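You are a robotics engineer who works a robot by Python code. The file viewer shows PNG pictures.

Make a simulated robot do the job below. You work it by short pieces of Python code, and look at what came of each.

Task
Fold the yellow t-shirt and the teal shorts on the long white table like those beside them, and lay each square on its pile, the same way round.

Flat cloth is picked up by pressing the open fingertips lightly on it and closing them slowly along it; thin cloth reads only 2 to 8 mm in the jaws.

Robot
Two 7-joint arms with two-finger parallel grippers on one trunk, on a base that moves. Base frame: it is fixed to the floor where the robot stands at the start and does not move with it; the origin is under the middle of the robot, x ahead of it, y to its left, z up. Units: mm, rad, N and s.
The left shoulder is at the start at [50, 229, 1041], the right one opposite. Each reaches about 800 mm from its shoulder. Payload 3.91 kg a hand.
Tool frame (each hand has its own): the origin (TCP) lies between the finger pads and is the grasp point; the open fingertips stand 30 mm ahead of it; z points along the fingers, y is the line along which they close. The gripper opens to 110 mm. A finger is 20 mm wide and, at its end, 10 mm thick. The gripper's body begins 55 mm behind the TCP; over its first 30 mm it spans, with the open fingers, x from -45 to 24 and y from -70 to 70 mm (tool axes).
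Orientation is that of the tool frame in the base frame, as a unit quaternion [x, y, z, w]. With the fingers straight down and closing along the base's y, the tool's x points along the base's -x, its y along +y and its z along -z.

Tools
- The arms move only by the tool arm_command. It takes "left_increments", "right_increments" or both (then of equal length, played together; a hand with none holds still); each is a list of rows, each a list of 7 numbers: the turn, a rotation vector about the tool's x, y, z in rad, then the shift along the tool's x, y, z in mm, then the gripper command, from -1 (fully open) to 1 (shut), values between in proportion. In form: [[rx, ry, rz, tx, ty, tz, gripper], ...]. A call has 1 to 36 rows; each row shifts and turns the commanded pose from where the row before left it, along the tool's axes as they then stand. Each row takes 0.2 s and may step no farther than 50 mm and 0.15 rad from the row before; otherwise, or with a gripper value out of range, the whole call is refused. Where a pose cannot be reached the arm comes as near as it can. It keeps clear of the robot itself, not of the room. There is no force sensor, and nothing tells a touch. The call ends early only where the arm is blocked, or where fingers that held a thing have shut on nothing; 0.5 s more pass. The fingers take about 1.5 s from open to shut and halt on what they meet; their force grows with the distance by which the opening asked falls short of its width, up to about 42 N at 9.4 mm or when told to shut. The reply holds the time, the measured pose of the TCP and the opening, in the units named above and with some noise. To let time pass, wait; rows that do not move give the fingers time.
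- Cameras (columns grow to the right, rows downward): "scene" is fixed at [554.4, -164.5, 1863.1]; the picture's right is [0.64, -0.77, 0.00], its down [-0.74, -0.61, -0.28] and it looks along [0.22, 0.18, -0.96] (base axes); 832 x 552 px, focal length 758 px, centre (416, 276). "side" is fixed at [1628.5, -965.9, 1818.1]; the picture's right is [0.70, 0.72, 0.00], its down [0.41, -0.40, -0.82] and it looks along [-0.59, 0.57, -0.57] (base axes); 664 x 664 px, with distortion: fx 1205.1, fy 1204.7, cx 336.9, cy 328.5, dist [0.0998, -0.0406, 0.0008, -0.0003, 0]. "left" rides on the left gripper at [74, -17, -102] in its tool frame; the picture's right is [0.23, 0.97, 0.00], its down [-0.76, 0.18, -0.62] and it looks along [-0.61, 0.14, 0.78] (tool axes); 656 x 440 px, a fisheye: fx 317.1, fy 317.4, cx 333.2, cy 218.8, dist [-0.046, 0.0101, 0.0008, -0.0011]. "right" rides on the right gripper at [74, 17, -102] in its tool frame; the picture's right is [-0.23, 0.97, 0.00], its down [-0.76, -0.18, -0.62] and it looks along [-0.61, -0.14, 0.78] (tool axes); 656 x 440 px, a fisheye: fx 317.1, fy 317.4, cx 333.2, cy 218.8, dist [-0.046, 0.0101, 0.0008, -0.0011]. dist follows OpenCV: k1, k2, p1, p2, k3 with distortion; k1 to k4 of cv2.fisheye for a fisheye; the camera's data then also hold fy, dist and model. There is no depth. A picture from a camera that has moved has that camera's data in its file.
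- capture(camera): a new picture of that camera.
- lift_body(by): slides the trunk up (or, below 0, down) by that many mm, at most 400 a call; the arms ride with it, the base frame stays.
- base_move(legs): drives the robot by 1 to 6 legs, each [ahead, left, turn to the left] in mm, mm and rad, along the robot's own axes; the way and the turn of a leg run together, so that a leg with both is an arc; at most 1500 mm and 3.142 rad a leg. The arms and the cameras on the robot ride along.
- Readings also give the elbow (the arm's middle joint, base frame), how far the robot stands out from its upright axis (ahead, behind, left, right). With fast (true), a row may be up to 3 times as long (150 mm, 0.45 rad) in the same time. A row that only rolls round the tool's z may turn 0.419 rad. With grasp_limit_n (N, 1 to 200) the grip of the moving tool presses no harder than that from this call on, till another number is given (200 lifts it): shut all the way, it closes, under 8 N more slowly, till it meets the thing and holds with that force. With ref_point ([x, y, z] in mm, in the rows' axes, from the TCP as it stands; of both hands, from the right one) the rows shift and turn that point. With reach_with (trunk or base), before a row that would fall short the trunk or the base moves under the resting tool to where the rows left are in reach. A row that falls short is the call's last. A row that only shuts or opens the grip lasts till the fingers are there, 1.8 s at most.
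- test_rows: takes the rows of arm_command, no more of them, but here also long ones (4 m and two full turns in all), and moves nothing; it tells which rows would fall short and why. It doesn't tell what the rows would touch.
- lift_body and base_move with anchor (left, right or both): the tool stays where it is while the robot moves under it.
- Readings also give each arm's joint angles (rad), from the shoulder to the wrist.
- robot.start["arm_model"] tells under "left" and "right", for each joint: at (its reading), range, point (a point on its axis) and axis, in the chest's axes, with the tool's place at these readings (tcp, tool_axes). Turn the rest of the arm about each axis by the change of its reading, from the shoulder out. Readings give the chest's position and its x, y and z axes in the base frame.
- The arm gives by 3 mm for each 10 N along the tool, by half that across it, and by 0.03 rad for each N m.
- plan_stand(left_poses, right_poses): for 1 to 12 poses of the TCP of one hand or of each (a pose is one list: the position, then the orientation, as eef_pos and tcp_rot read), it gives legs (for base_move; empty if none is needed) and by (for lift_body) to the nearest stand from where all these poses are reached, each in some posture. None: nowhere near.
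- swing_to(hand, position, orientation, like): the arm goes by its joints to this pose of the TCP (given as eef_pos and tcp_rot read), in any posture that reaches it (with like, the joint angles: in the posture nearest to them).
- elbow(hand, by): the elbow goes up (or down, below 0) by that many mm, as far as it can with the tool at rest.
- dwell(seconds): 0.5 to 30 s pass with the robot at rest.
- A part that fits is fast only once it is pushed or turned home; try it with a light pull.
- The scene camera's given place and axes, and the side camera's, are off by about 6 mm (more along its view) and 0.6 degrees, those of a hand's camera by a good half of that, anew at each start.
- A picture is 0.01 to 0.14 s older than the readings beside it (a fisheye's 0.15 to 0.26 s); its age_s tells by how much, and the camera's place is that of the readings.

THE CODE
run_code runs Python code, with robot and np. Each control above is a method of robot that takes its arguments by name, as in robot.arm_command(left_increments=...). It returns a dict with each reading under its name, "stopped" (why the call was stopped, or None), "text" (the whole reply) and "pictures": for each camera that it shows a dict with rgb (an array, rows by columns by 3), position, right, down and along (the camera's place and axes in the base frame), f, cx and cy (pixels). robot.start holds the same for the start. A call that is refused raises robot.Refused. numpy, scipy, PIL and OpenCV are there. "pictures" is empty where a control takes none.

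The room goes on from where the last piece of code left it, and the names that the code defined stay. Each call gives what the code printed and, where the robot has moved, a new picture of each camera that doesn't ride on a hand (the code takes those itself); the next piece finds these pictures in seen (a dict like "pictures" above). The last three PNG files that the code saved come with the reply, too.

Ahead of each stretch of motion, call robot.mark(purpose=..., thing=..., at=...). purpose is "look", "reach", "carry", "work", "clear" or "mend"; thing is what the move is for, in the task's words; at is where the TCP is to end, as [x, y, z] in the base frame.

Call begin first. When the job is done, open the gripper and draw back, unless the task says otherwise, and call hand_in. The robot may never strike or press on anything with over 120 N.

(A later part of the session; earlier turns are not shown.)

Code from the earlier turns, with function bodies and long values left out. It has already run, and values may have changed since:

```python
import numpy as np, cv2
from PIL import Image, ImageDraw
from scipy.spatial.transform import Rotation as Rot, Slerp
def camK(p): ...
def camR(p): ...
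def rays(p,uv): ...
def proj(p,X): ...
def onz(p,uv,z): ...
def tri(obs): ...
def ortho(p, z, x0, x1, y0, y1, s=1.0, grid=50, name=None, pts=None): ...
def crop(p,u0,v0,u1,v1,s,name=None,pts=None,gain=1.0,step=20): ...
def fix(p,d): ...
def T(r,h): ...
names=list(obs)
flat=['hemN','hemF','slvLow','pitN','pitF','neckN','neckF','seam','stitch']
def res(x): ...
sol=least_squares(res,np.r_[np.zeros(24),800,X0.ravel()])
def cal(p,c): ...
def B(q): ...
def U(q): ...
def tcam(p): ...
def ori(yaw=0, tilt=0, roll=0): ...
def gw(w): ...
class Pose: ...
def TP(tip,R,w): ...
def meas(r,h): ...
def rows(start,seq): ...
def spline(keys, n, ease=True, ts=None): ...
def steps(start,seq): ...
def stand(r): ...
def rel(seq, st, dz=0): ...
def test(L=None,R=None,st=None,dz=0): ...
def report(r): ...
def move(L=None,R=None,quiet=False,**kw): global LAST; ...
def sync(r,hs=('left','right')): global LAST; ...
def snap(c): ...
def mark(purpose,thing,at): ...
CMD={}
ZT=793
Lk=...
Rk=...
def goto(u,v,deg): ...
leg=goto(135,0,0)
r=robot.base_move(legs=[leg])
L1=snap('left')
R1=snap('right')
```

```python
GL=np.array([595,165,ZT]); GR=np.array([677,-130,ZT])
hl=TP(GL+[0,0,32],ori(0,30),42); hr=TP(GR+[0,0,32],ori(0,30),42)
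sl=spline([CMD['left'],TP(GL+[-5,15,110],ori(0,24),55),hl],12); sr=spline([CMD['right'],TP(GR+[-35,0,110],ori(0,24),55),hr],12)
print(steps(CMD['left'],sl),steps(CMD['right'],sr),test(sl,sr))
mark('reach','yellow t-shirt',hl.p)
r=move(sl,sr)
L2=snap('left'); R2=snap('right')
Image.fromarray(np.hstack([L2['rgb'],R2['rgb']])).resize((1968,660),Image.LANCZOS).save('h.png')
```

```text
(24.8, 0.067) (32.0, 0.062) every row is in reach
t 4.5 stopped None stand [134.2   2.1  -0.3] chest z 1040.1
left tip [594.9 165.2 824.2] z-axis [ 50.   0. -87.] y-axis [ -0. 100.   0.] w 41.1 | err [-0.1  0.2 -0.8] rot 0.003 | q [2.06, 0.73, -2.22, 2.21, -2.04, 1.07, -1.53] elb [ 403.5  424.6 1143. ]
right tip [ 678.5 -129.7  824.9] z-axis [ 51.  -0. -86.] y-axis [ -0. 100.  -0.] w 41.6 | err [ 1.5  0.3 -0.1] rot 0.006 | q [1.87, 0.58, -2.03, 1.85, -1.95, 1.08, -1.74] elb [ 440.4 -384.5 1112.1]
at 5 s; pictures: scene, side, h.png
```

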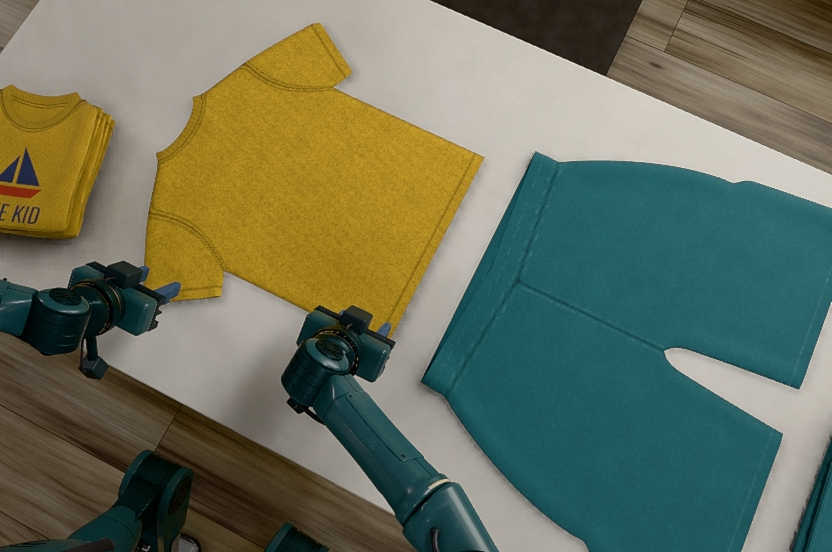

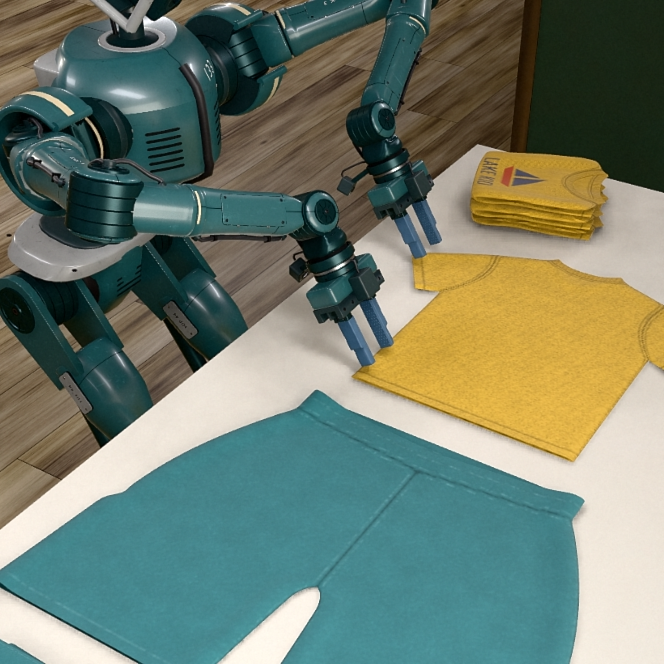

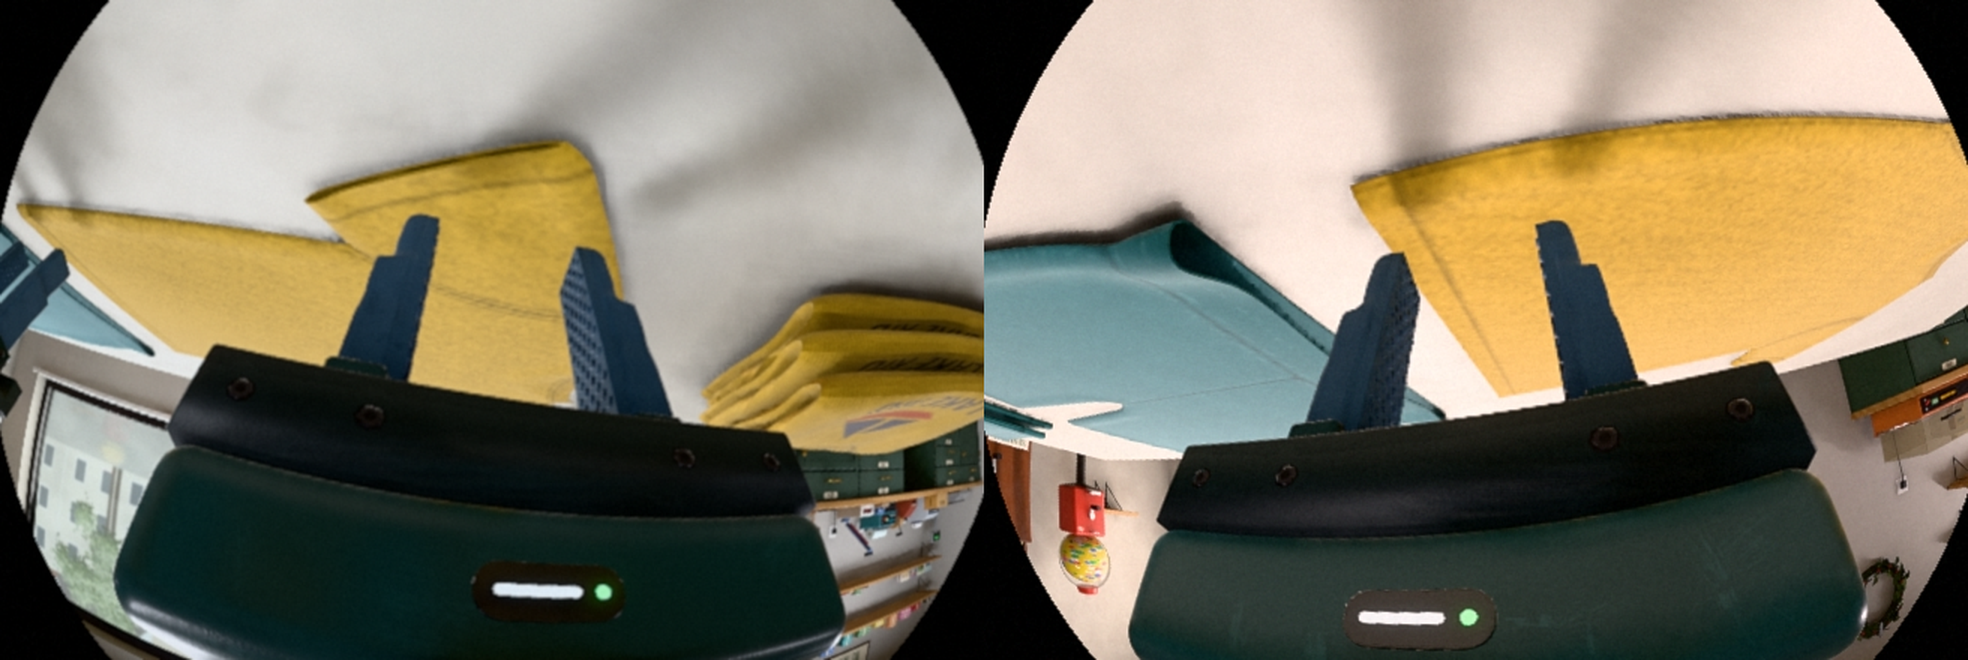

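```python
def tipcorners(m,dz=0):
    return np.array([m.p+m.R.apply([x,s*(m.w/2+y),30+dz]) for s in (-1,1) for x in (-10,10) for y in (0,10)])
KP={n:U(Xi) for n,Xi in zip(names,sol.x[25:].reshape(-1,3))}
kp=np.array([KP[n] for n in flat])
ml,mr=meas(LAST,'left'),meas(LAST,'right')
crop(L2,180,70,460,260,5,'a.png',pts=proj(L2,np.r_[tipcorners(ml),kp]))
crop(R2,200,60,480,250,5,'b.png',pts=proj(R2,np.r_[tipcorners(mr),kp]))
a=ortho(L2,798,530,750,40,260,3,25,pts=tipcorners(ml)); b=ortho(R2,798,600,820,-240,-20,3,25,pts=tipcorners(mr))
Image.fromarray(np.hstack([a,b])).save('c.png')
```

```text
at 5 s; pictures: a.png, b.png, c.png
```

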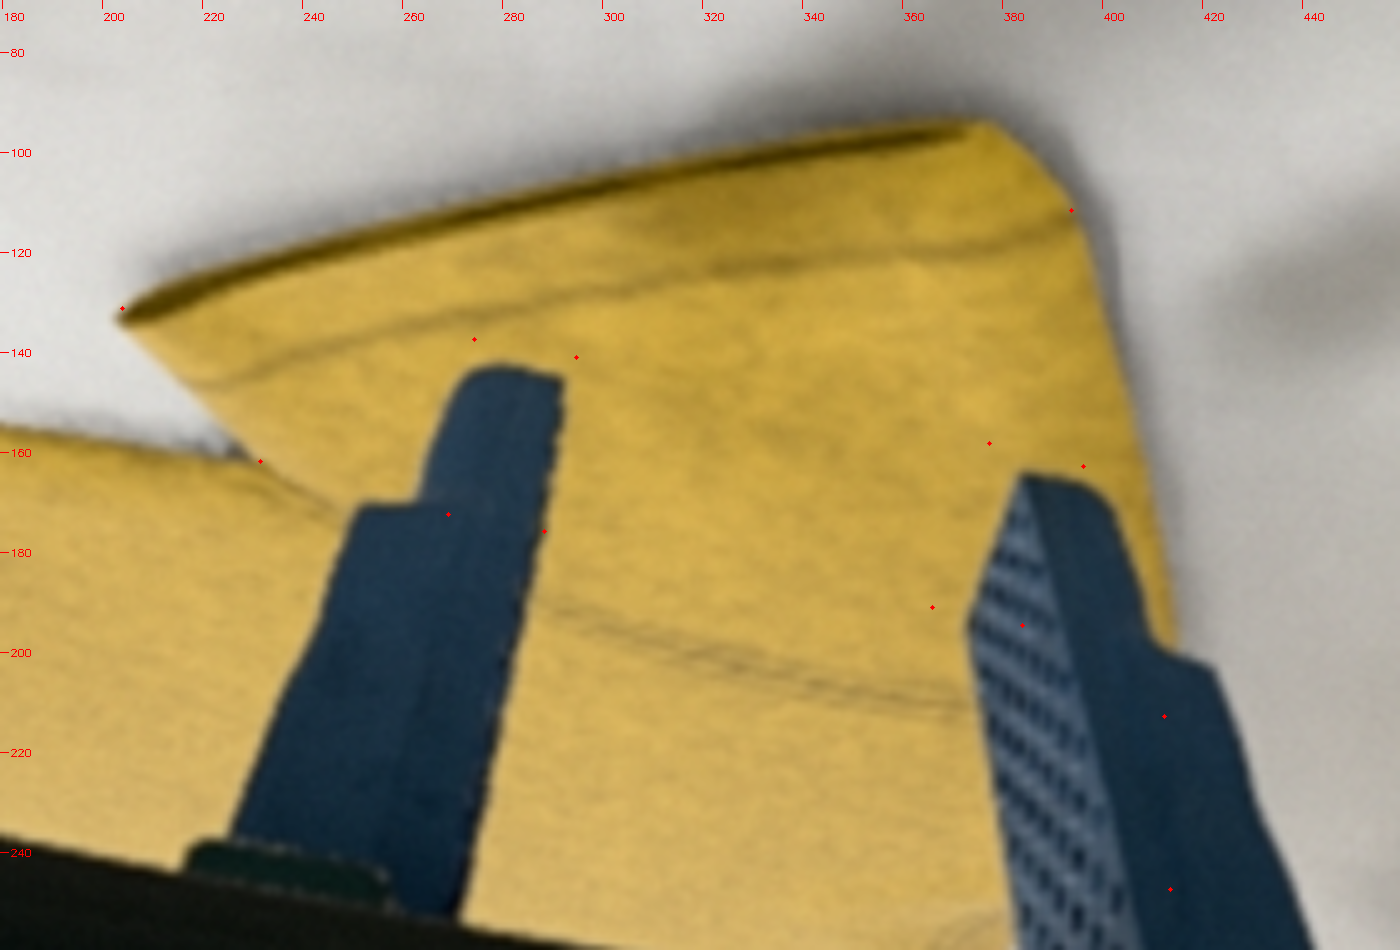

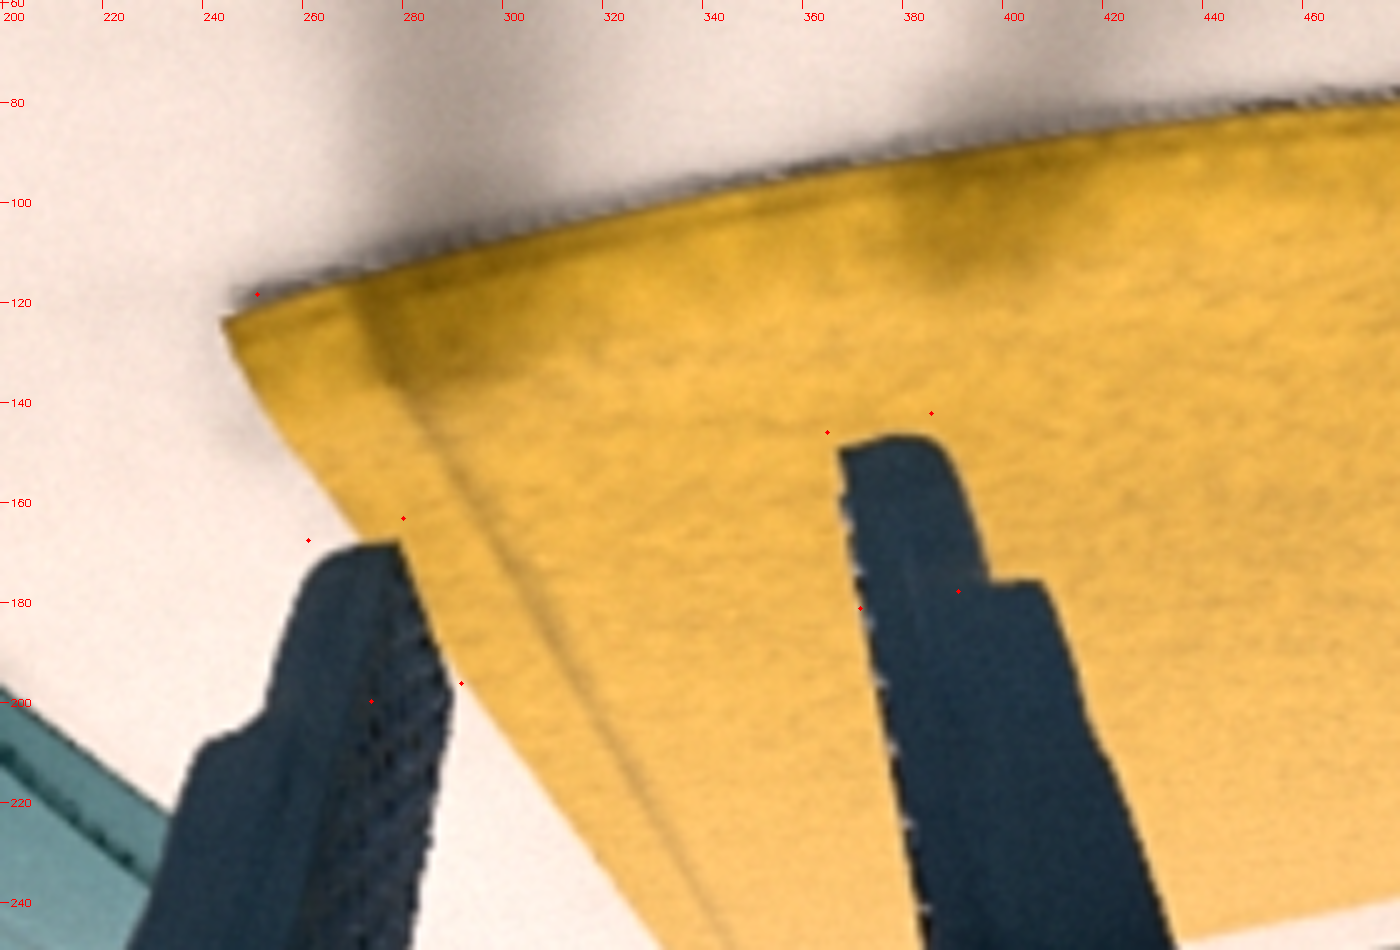

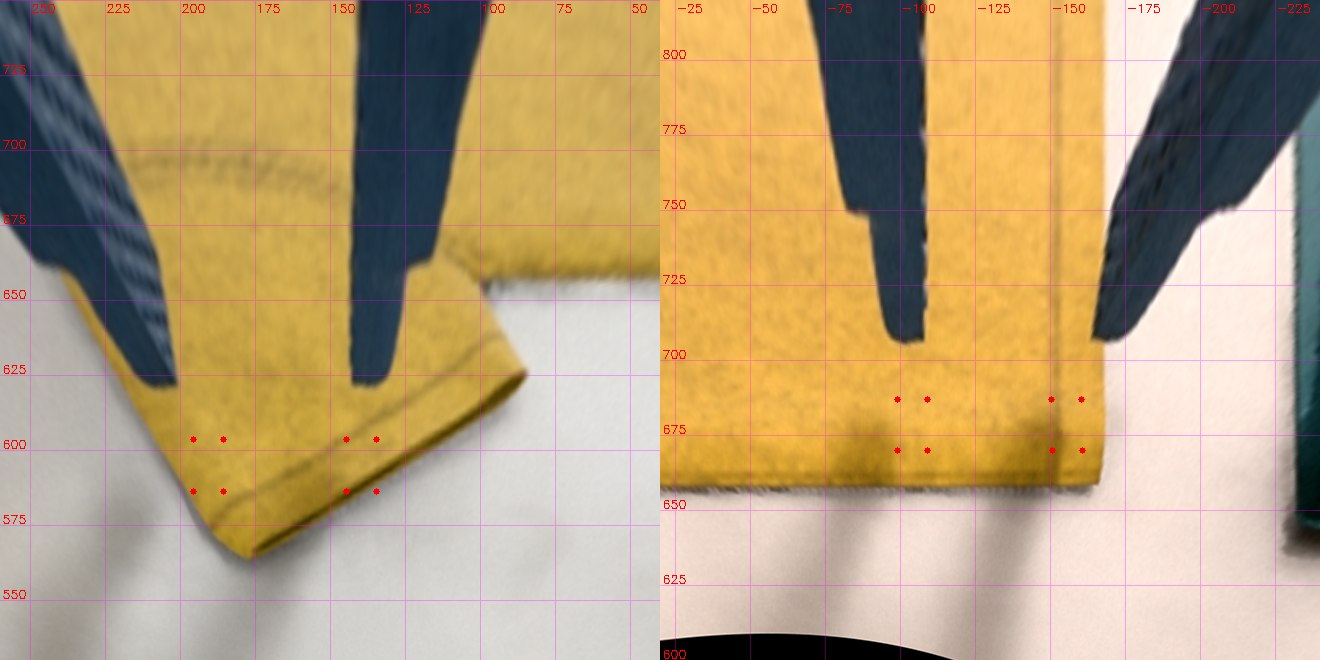

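```python
GL=np.array([600,163,ZT]); GR=np.array([674,-132,ZT])
mark('reach','yellow t-shirt',TP(GL+[0,0,6],ori(12,30),42).p)
sl=spline([CMD['left'],TP(GL+[0,0,8],ori(12,30),42)],5); sr=spline([CMD['right'],TP(GR+[0,0,8],ori(0,30),42)],5)
r=move(sl,sr)
L3=snap('left'); R3=snap('right')
Image.fromarray(np.hstack([crop(L3,180,70,460,260,3),crop(R3,200,70,480,260,3)])).save('h.png')
```

```text
t 5.9 stopped None stand [134.2   2.1  -0.3] chest z 1040.4
left tip [600.2 162.9 803.9] z-axis [ 50.  10. -86.] y-axis [-21.  98.  -0.] w 41.1 | err [ 0.2 -0.1  2.9] rot 0.007 | q [1.98, 0.63, -2.2, 2.15, -2.07, 1.18, -1.28] elb [ 427.   398.5 1132. ]
right tip [ 675.4 -131.4  804.1] z-axis [ 51.   0. -86.] y-axis [ -0. 100.   0.] w 41.6 | err [1.4 0.6 3.1] rot 0.011 | q [1.83, 0.58, -2.05, 1.86, -2.02, 1.06, -1.7] elb [ 443.6 -384.5 1101. ]
at 6 s; pictures: scene, side, h.png
```

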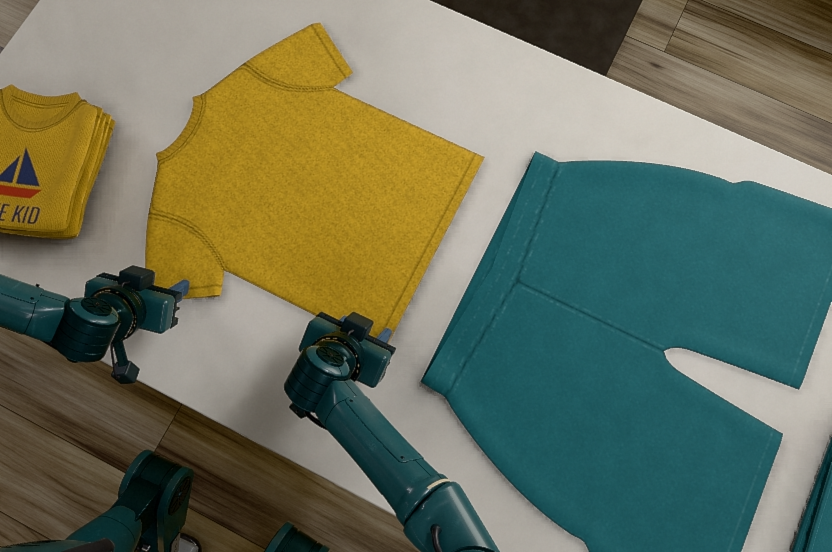

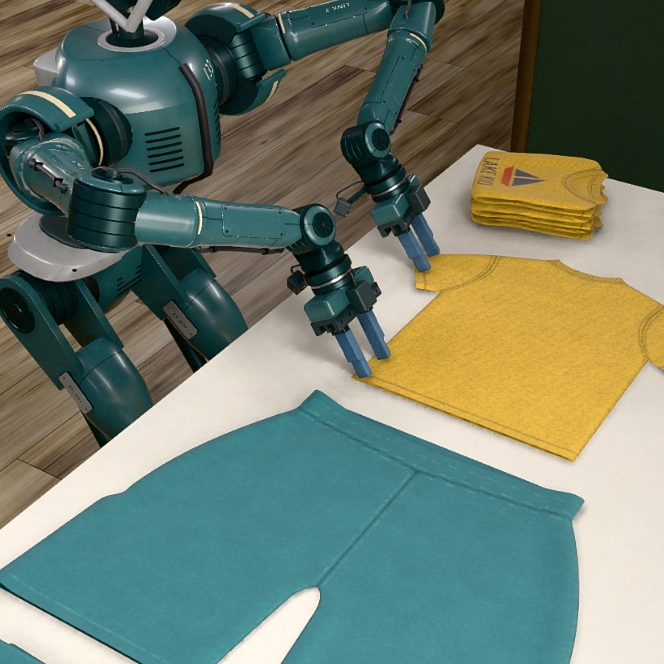

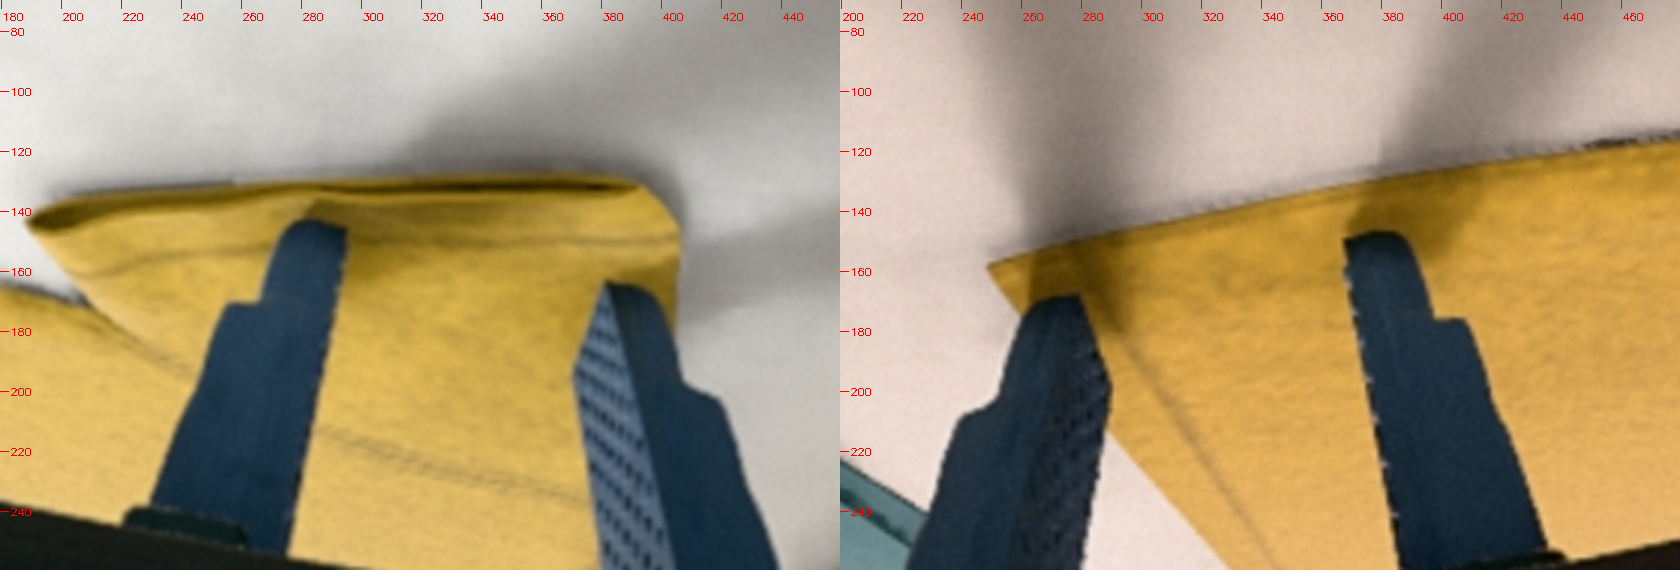

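```python
def pinch(a,shift,n=7,wend=14):
    out=[]
    for i in range(1,n+1):
        w=a.w+(wend-a.w)*i/n
        out.append(Pose(a.p+np.array(shift)*(a.w-w)/(a.w-5),a.R,w))
    out.append(Pose(a.p+np.array(shift),a.R,0)); out.append(Pose(a.p+np.array(shift),a.R,0))
    return out
mark('work','yellow t-shirt',CMD['left'].p)
r=move(pinch(CMD['left'],[1,-7,0]),pinch(CMD['right'],[0,15,0]))
def hands(name='h.png'):
    global Lp,Rp
    Lp=snap('left'); Rp=snap('right')
    Image.fromarray(np.hstack([crop(Lp,130,20,530,300,2.4,step=40),crop(Rp,130,20,530,300,2.4,step=40)])).save(name)
hands()
```

```text
t 7.8 stopped None stand [134.2   2.1  -0.2] chest z 1040.2
left tip [601.3 156.1 804. ] z-axis [ 49.  11. -86.] y-axis [-21.  98.   0.] w 4.4 | err [0.3 0.1 3. ] rot 0.009 | q [1.97, 0.61, -2.18, 2.14, -2.05, 1.19, -1.26] elb [ 432.7  392.1 1132.1]
right tip [ 675.3 -117.6  804.2] z-axis [ 51.  -1. -86.] y-axis [  0. 100.  -0.] w 2.9 | err [ 1.3 -0.6  3.2] rot 0.009 | q [1.83, 0.54, -2.04, 1.84, -2.01, 1.08, -1.67] elb [ 450.5 -372.5 1100.9]
at 8 s; pictures: scene, side, h.png
```

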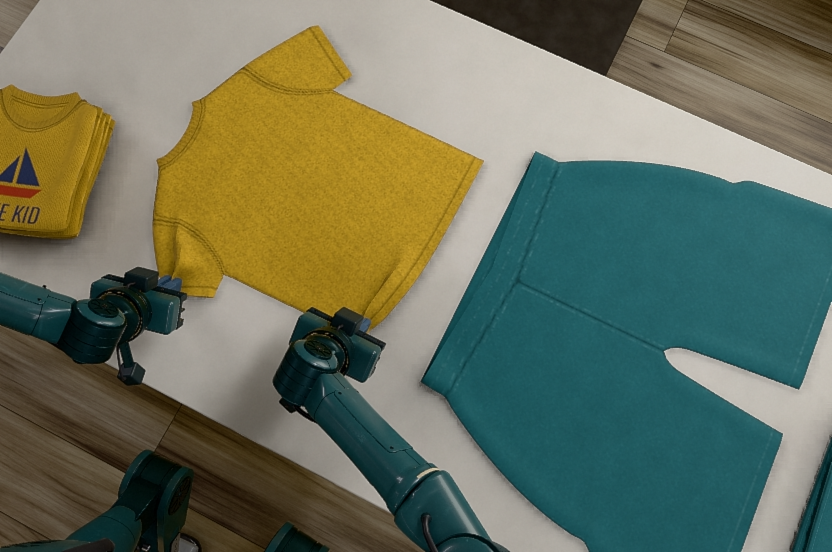

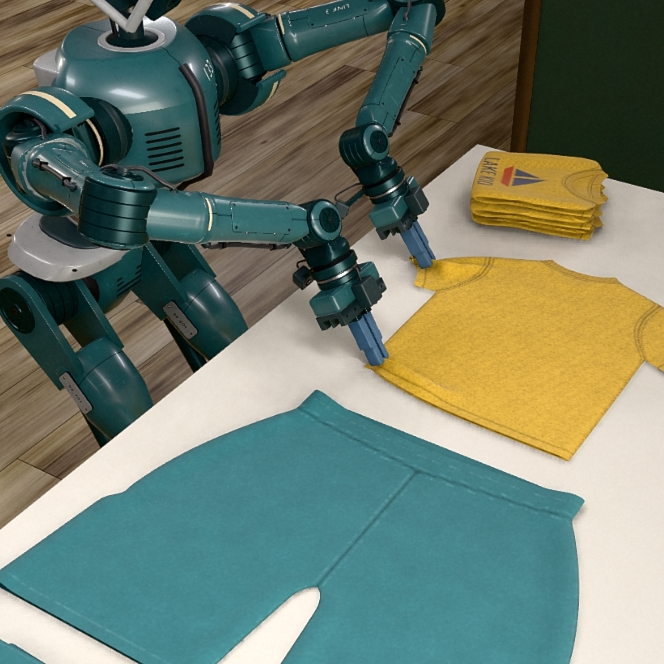

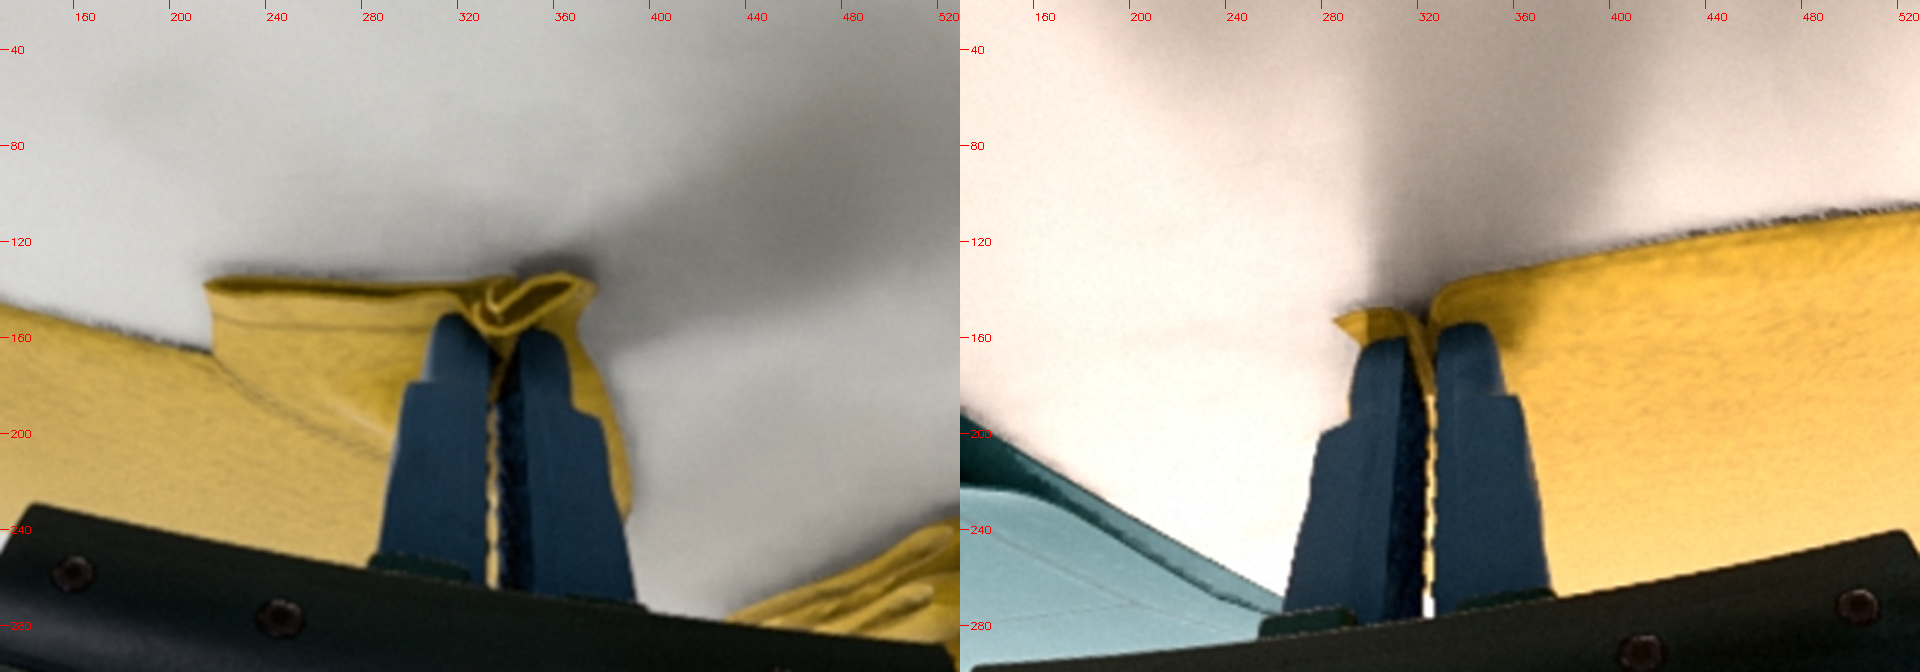

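```python
a=CMD['left']; b=CMD['right']
sl=spline([a,TP(a.tip+[-8,-3,22],ori(12,29),0),TP([520,135,ZT+38],ori(10,18),0),TP([450,128,ZT+40],ori(8,9),0)],13)
sr=spline([b,TP(b.tip+[-8,-3,16],ori(0,29),0),TP([592,-138,ZT+26],ori(0,24),0),TP([520,-145,ZT+28],ori(0,20),0)],13)
print(steps(a,sl),steps(b,sr)); t=test(sl,sr); print(t)
if t.startswith('every'):
    mark('work','yellow t-shirt',sl[-1].p)
    r=move(sl,sr); hands()
    Sp=snap('scene'); ortho(Sp,799,380,1000,-260,420,1.6,50,'a.png')
```

```text
(17.7, 0.043) (17.7, 0.019)
every row is in reach
t 10.9 stopped None stand [134.2   2.1  -0.3] chest z 1039.7
left tip [449.7 128.2 833. ] z-axis [ 16.   2. -99.] y-axis [-14.  99.   0.] w 4.4 | err [-0.3  0.2 -0. ] rot 0.003 | q [2.08, 0.66, -2.03, 2.41, -1.56, 1.23, -1.32] elb [ 413.3  404.8 1155.9]
right tip [ 520.9 -145.1  821.9] z-axis [ 34.   0. -94.] y-axis [ -0. 100.   0.] w 2.9 | err [ 0.9 -0.1  0.9] rot 0.005 | q [1.96, 0.76, -2.03, 2.33, -1.85, 1.24, -1.53] elb [ 404.  -428.2 1122. ]
at 11 s; pictures: scene, side, h.png, a.png
```

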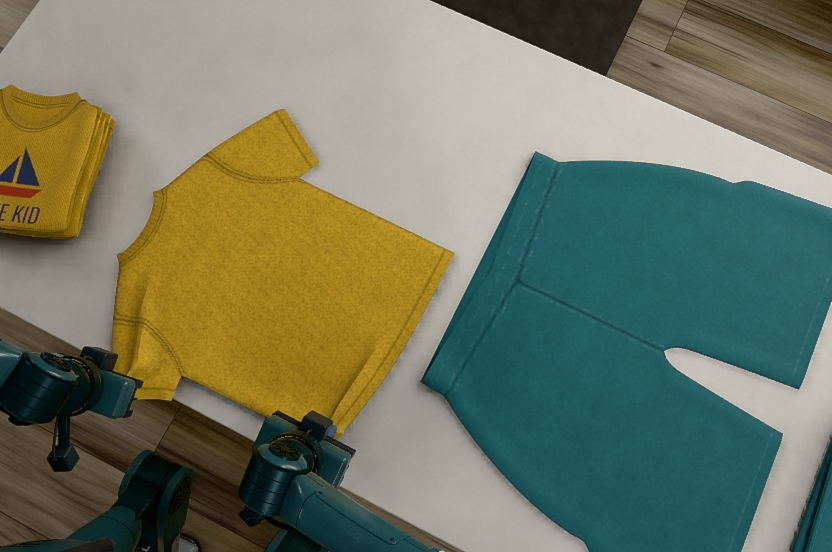

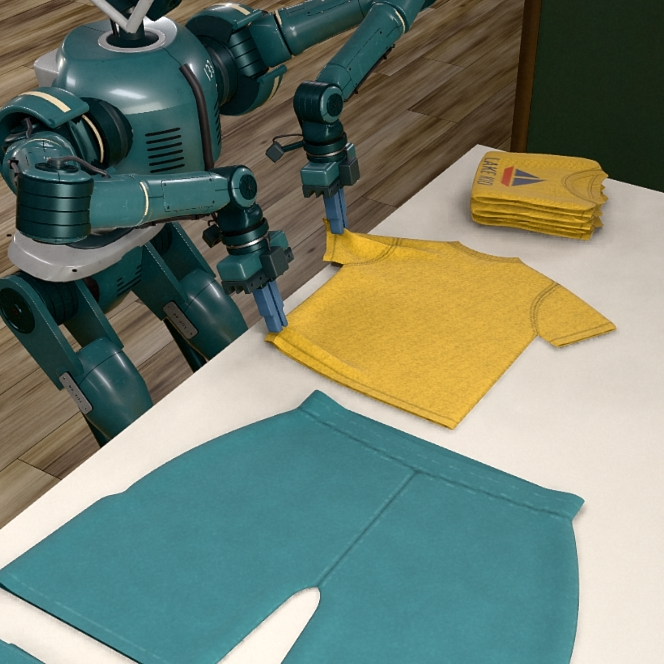

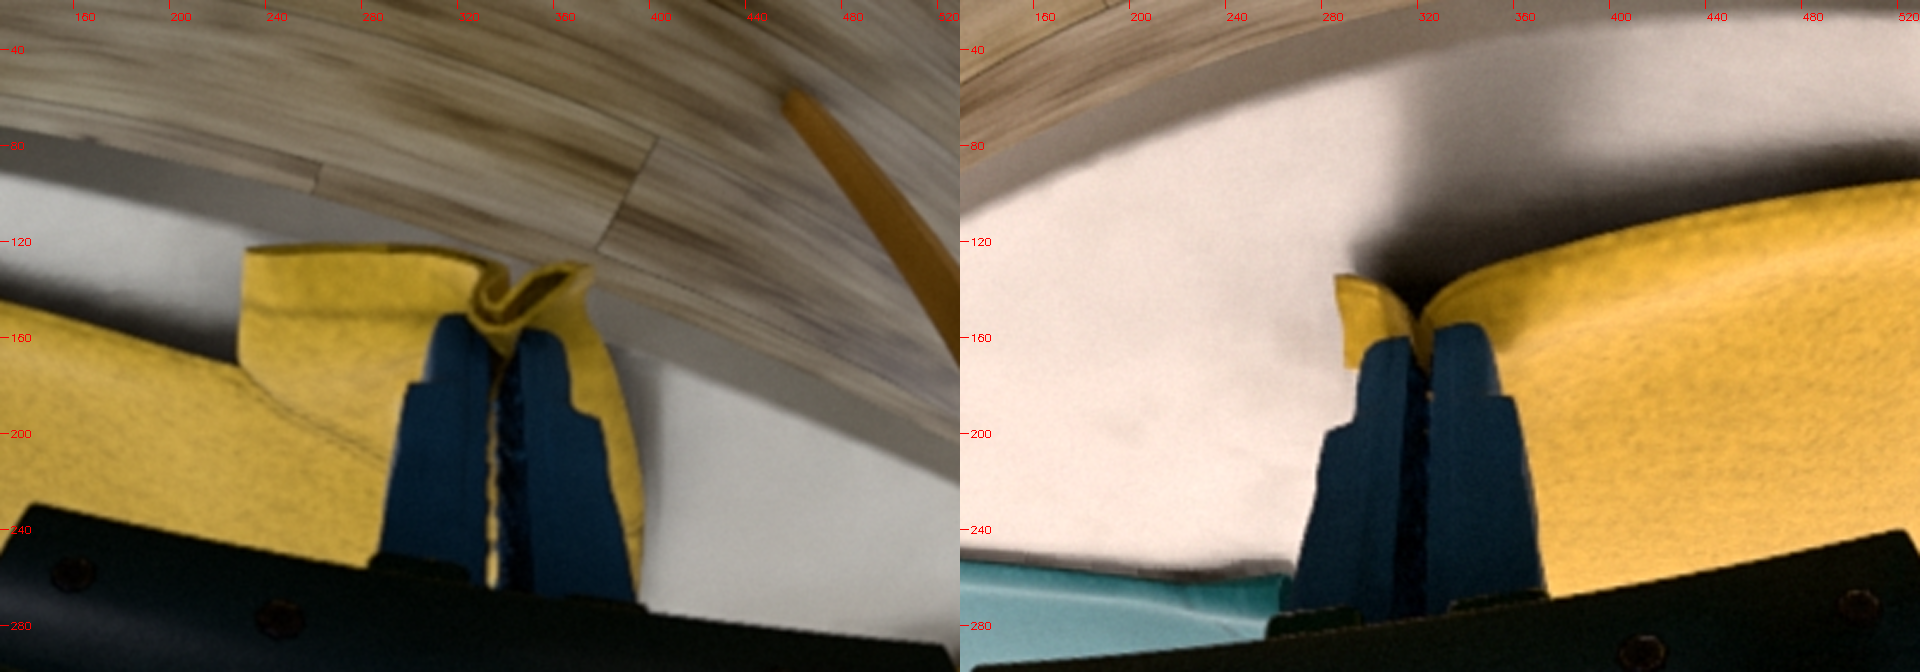

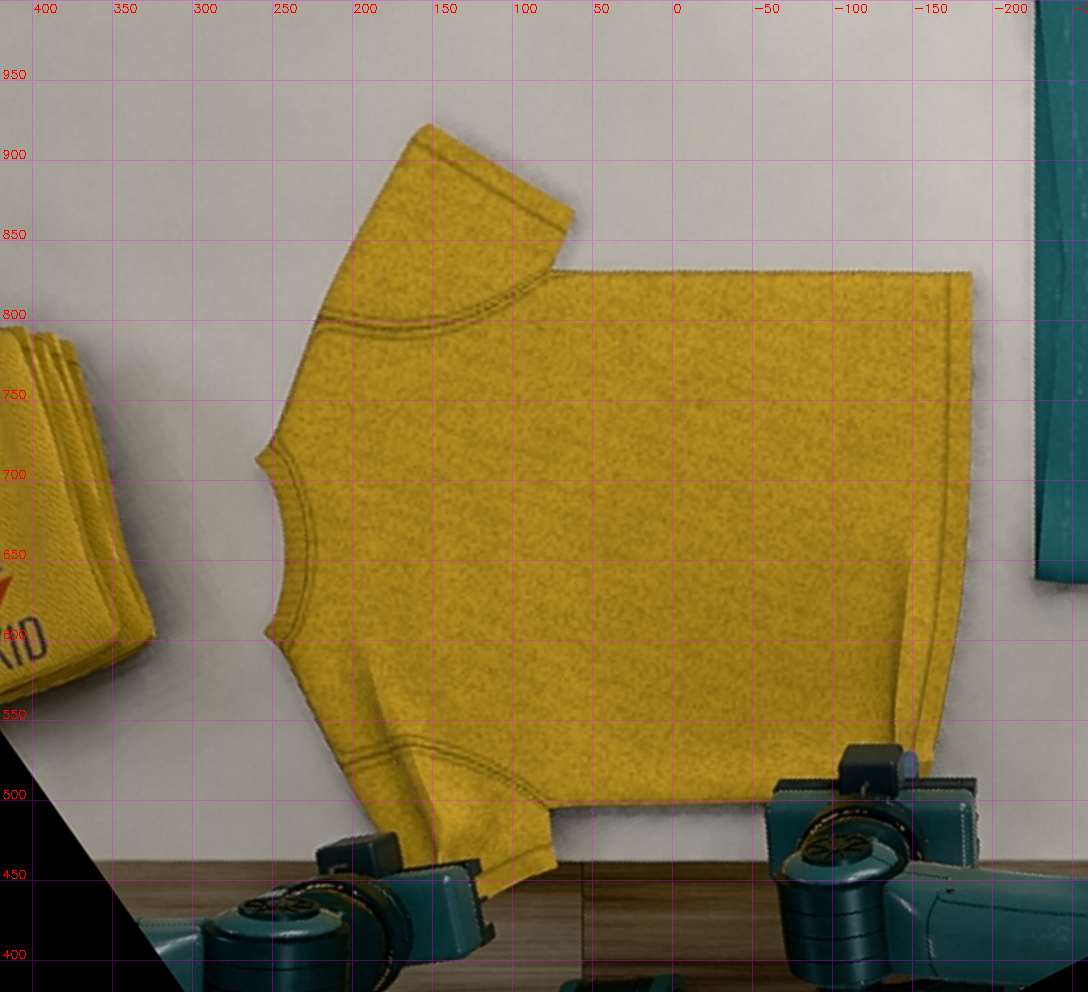

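```python
a=CMD['left']; b=CMD['right']
ts=[0,1,2,3,3.7]
sl=spline([a,TP([497,128,ZT+97],ori(5,6),0),TP([575,128,ZT+120],ori(0,-2),0),TP([652,128,ZT+80],ori(-5,-11),0),TP([686,128,ZT+36],ori(-8,-16),0)],16,ts=ts)
sr=spline([b,TP([543,-145,ZT+50],ori(0,12),0),TP([575,-145,ZT+58],ori(0,-2),0),TP([602,-145,ZT+44],ori(0,-15),0),TP([612,-145,ZT+28],ori(0,-24),0)],16,ts=ts)
print(steps(a,sl),steps(b,sr)); t=test(sl,sr); print(t)
if t.startswith('every'):
    mark('work','yellow t-shirt',sl[-1].p)
    r=move(sl,sr); hands()
    Sp=snap('scene'); Dp=snap('side'); 
    Image.fromarray(np.hstack([ortho(Sp,799,480,960,-230,320,1.6,50),ortho(Dp,799,480,960,-230,320,1.6,50)])).save('a.png')
```

```text
(27.1, 0.052) (12.1, 0.072)
every row is in reach
t 14.8 stopped None stand [134.2   2.1  -0.3] chest z 1040.5
left tip [686.4 128.  828.4] z-axis [-27.   4. -96.] y-axis [14. 99.  0.] w 3.1 | err [ 0.4  0.  -0.6] rot 0.009 | q [1.72, 0.2, -1.93, 0.85, -1.12, 1.67, -2.68] elb [ 489.1  272.9 1078. ]
right tip [ 612.9 -144.7  821.7] z-axis [-41.  -0. -91.] y-axis [ -0. 100.  -0.] w 2.9 | err [0.9 0.3 0.7] rot 0.003 | q [1.72, 0.39, -1.91, 1.19, -1.05, 1.68, -2.41] elb [ 472.8 -329.7 1078.9]
at 15 s; pictures: scene, side, h.png, a.png
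```

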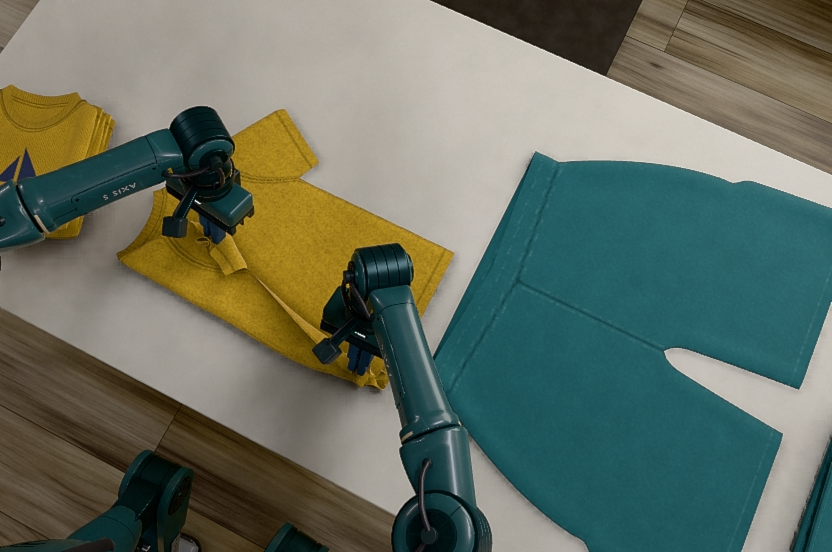

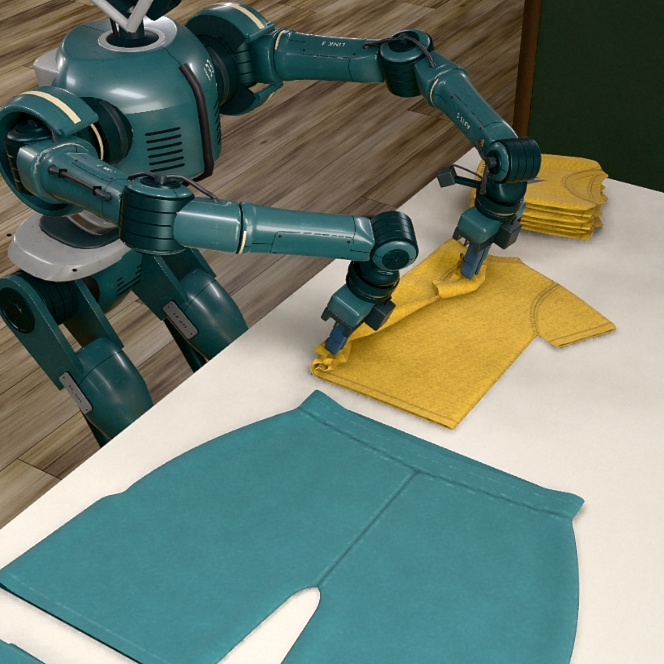

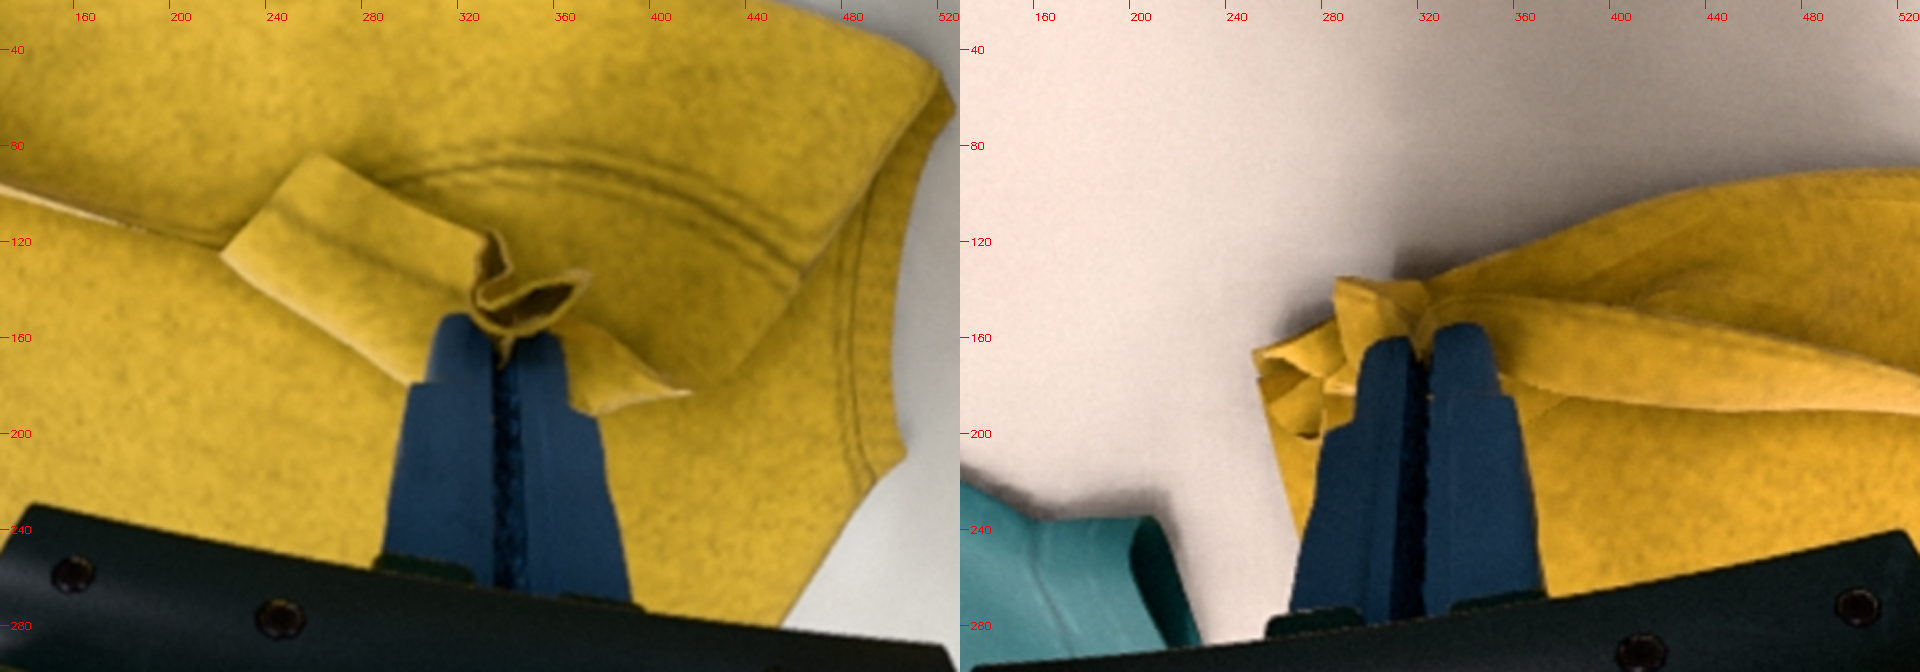

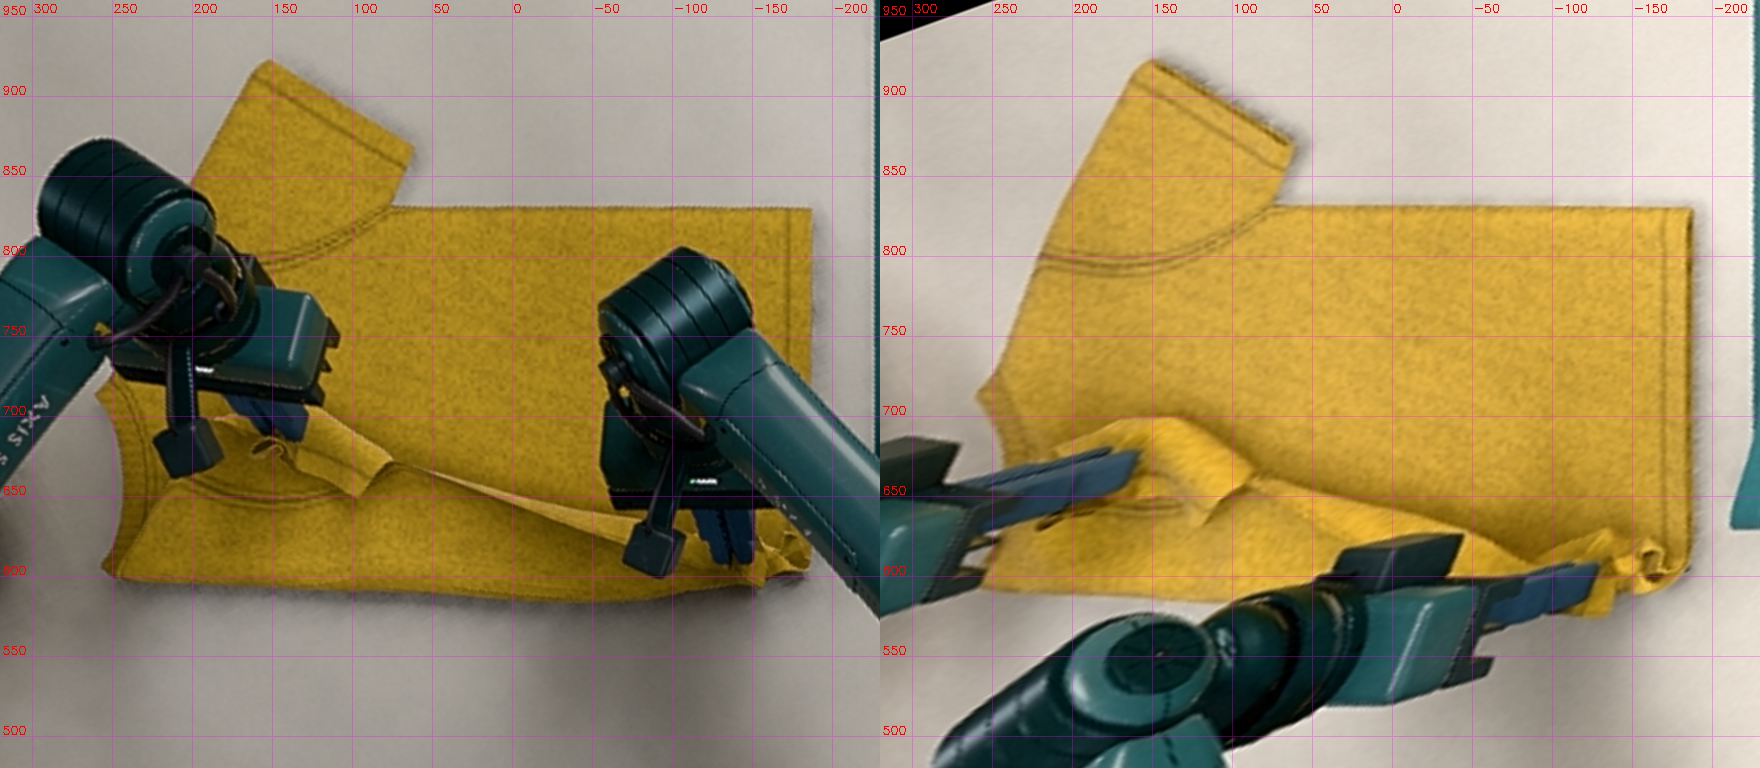

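```python
crop(Dp,290,215,530,420,5.5,'a.png'); crop(Sp,100,170,420,410,4.2,'b.png',gain=1.2)
Image.fromarray(np.hstack([Lp['rgb'],Rp['rgb']])).resize((1968,660),Image.LANCZOS).save('c.png')
```

```text
at 15 s; pictures: a.png, b.png, c.png
```

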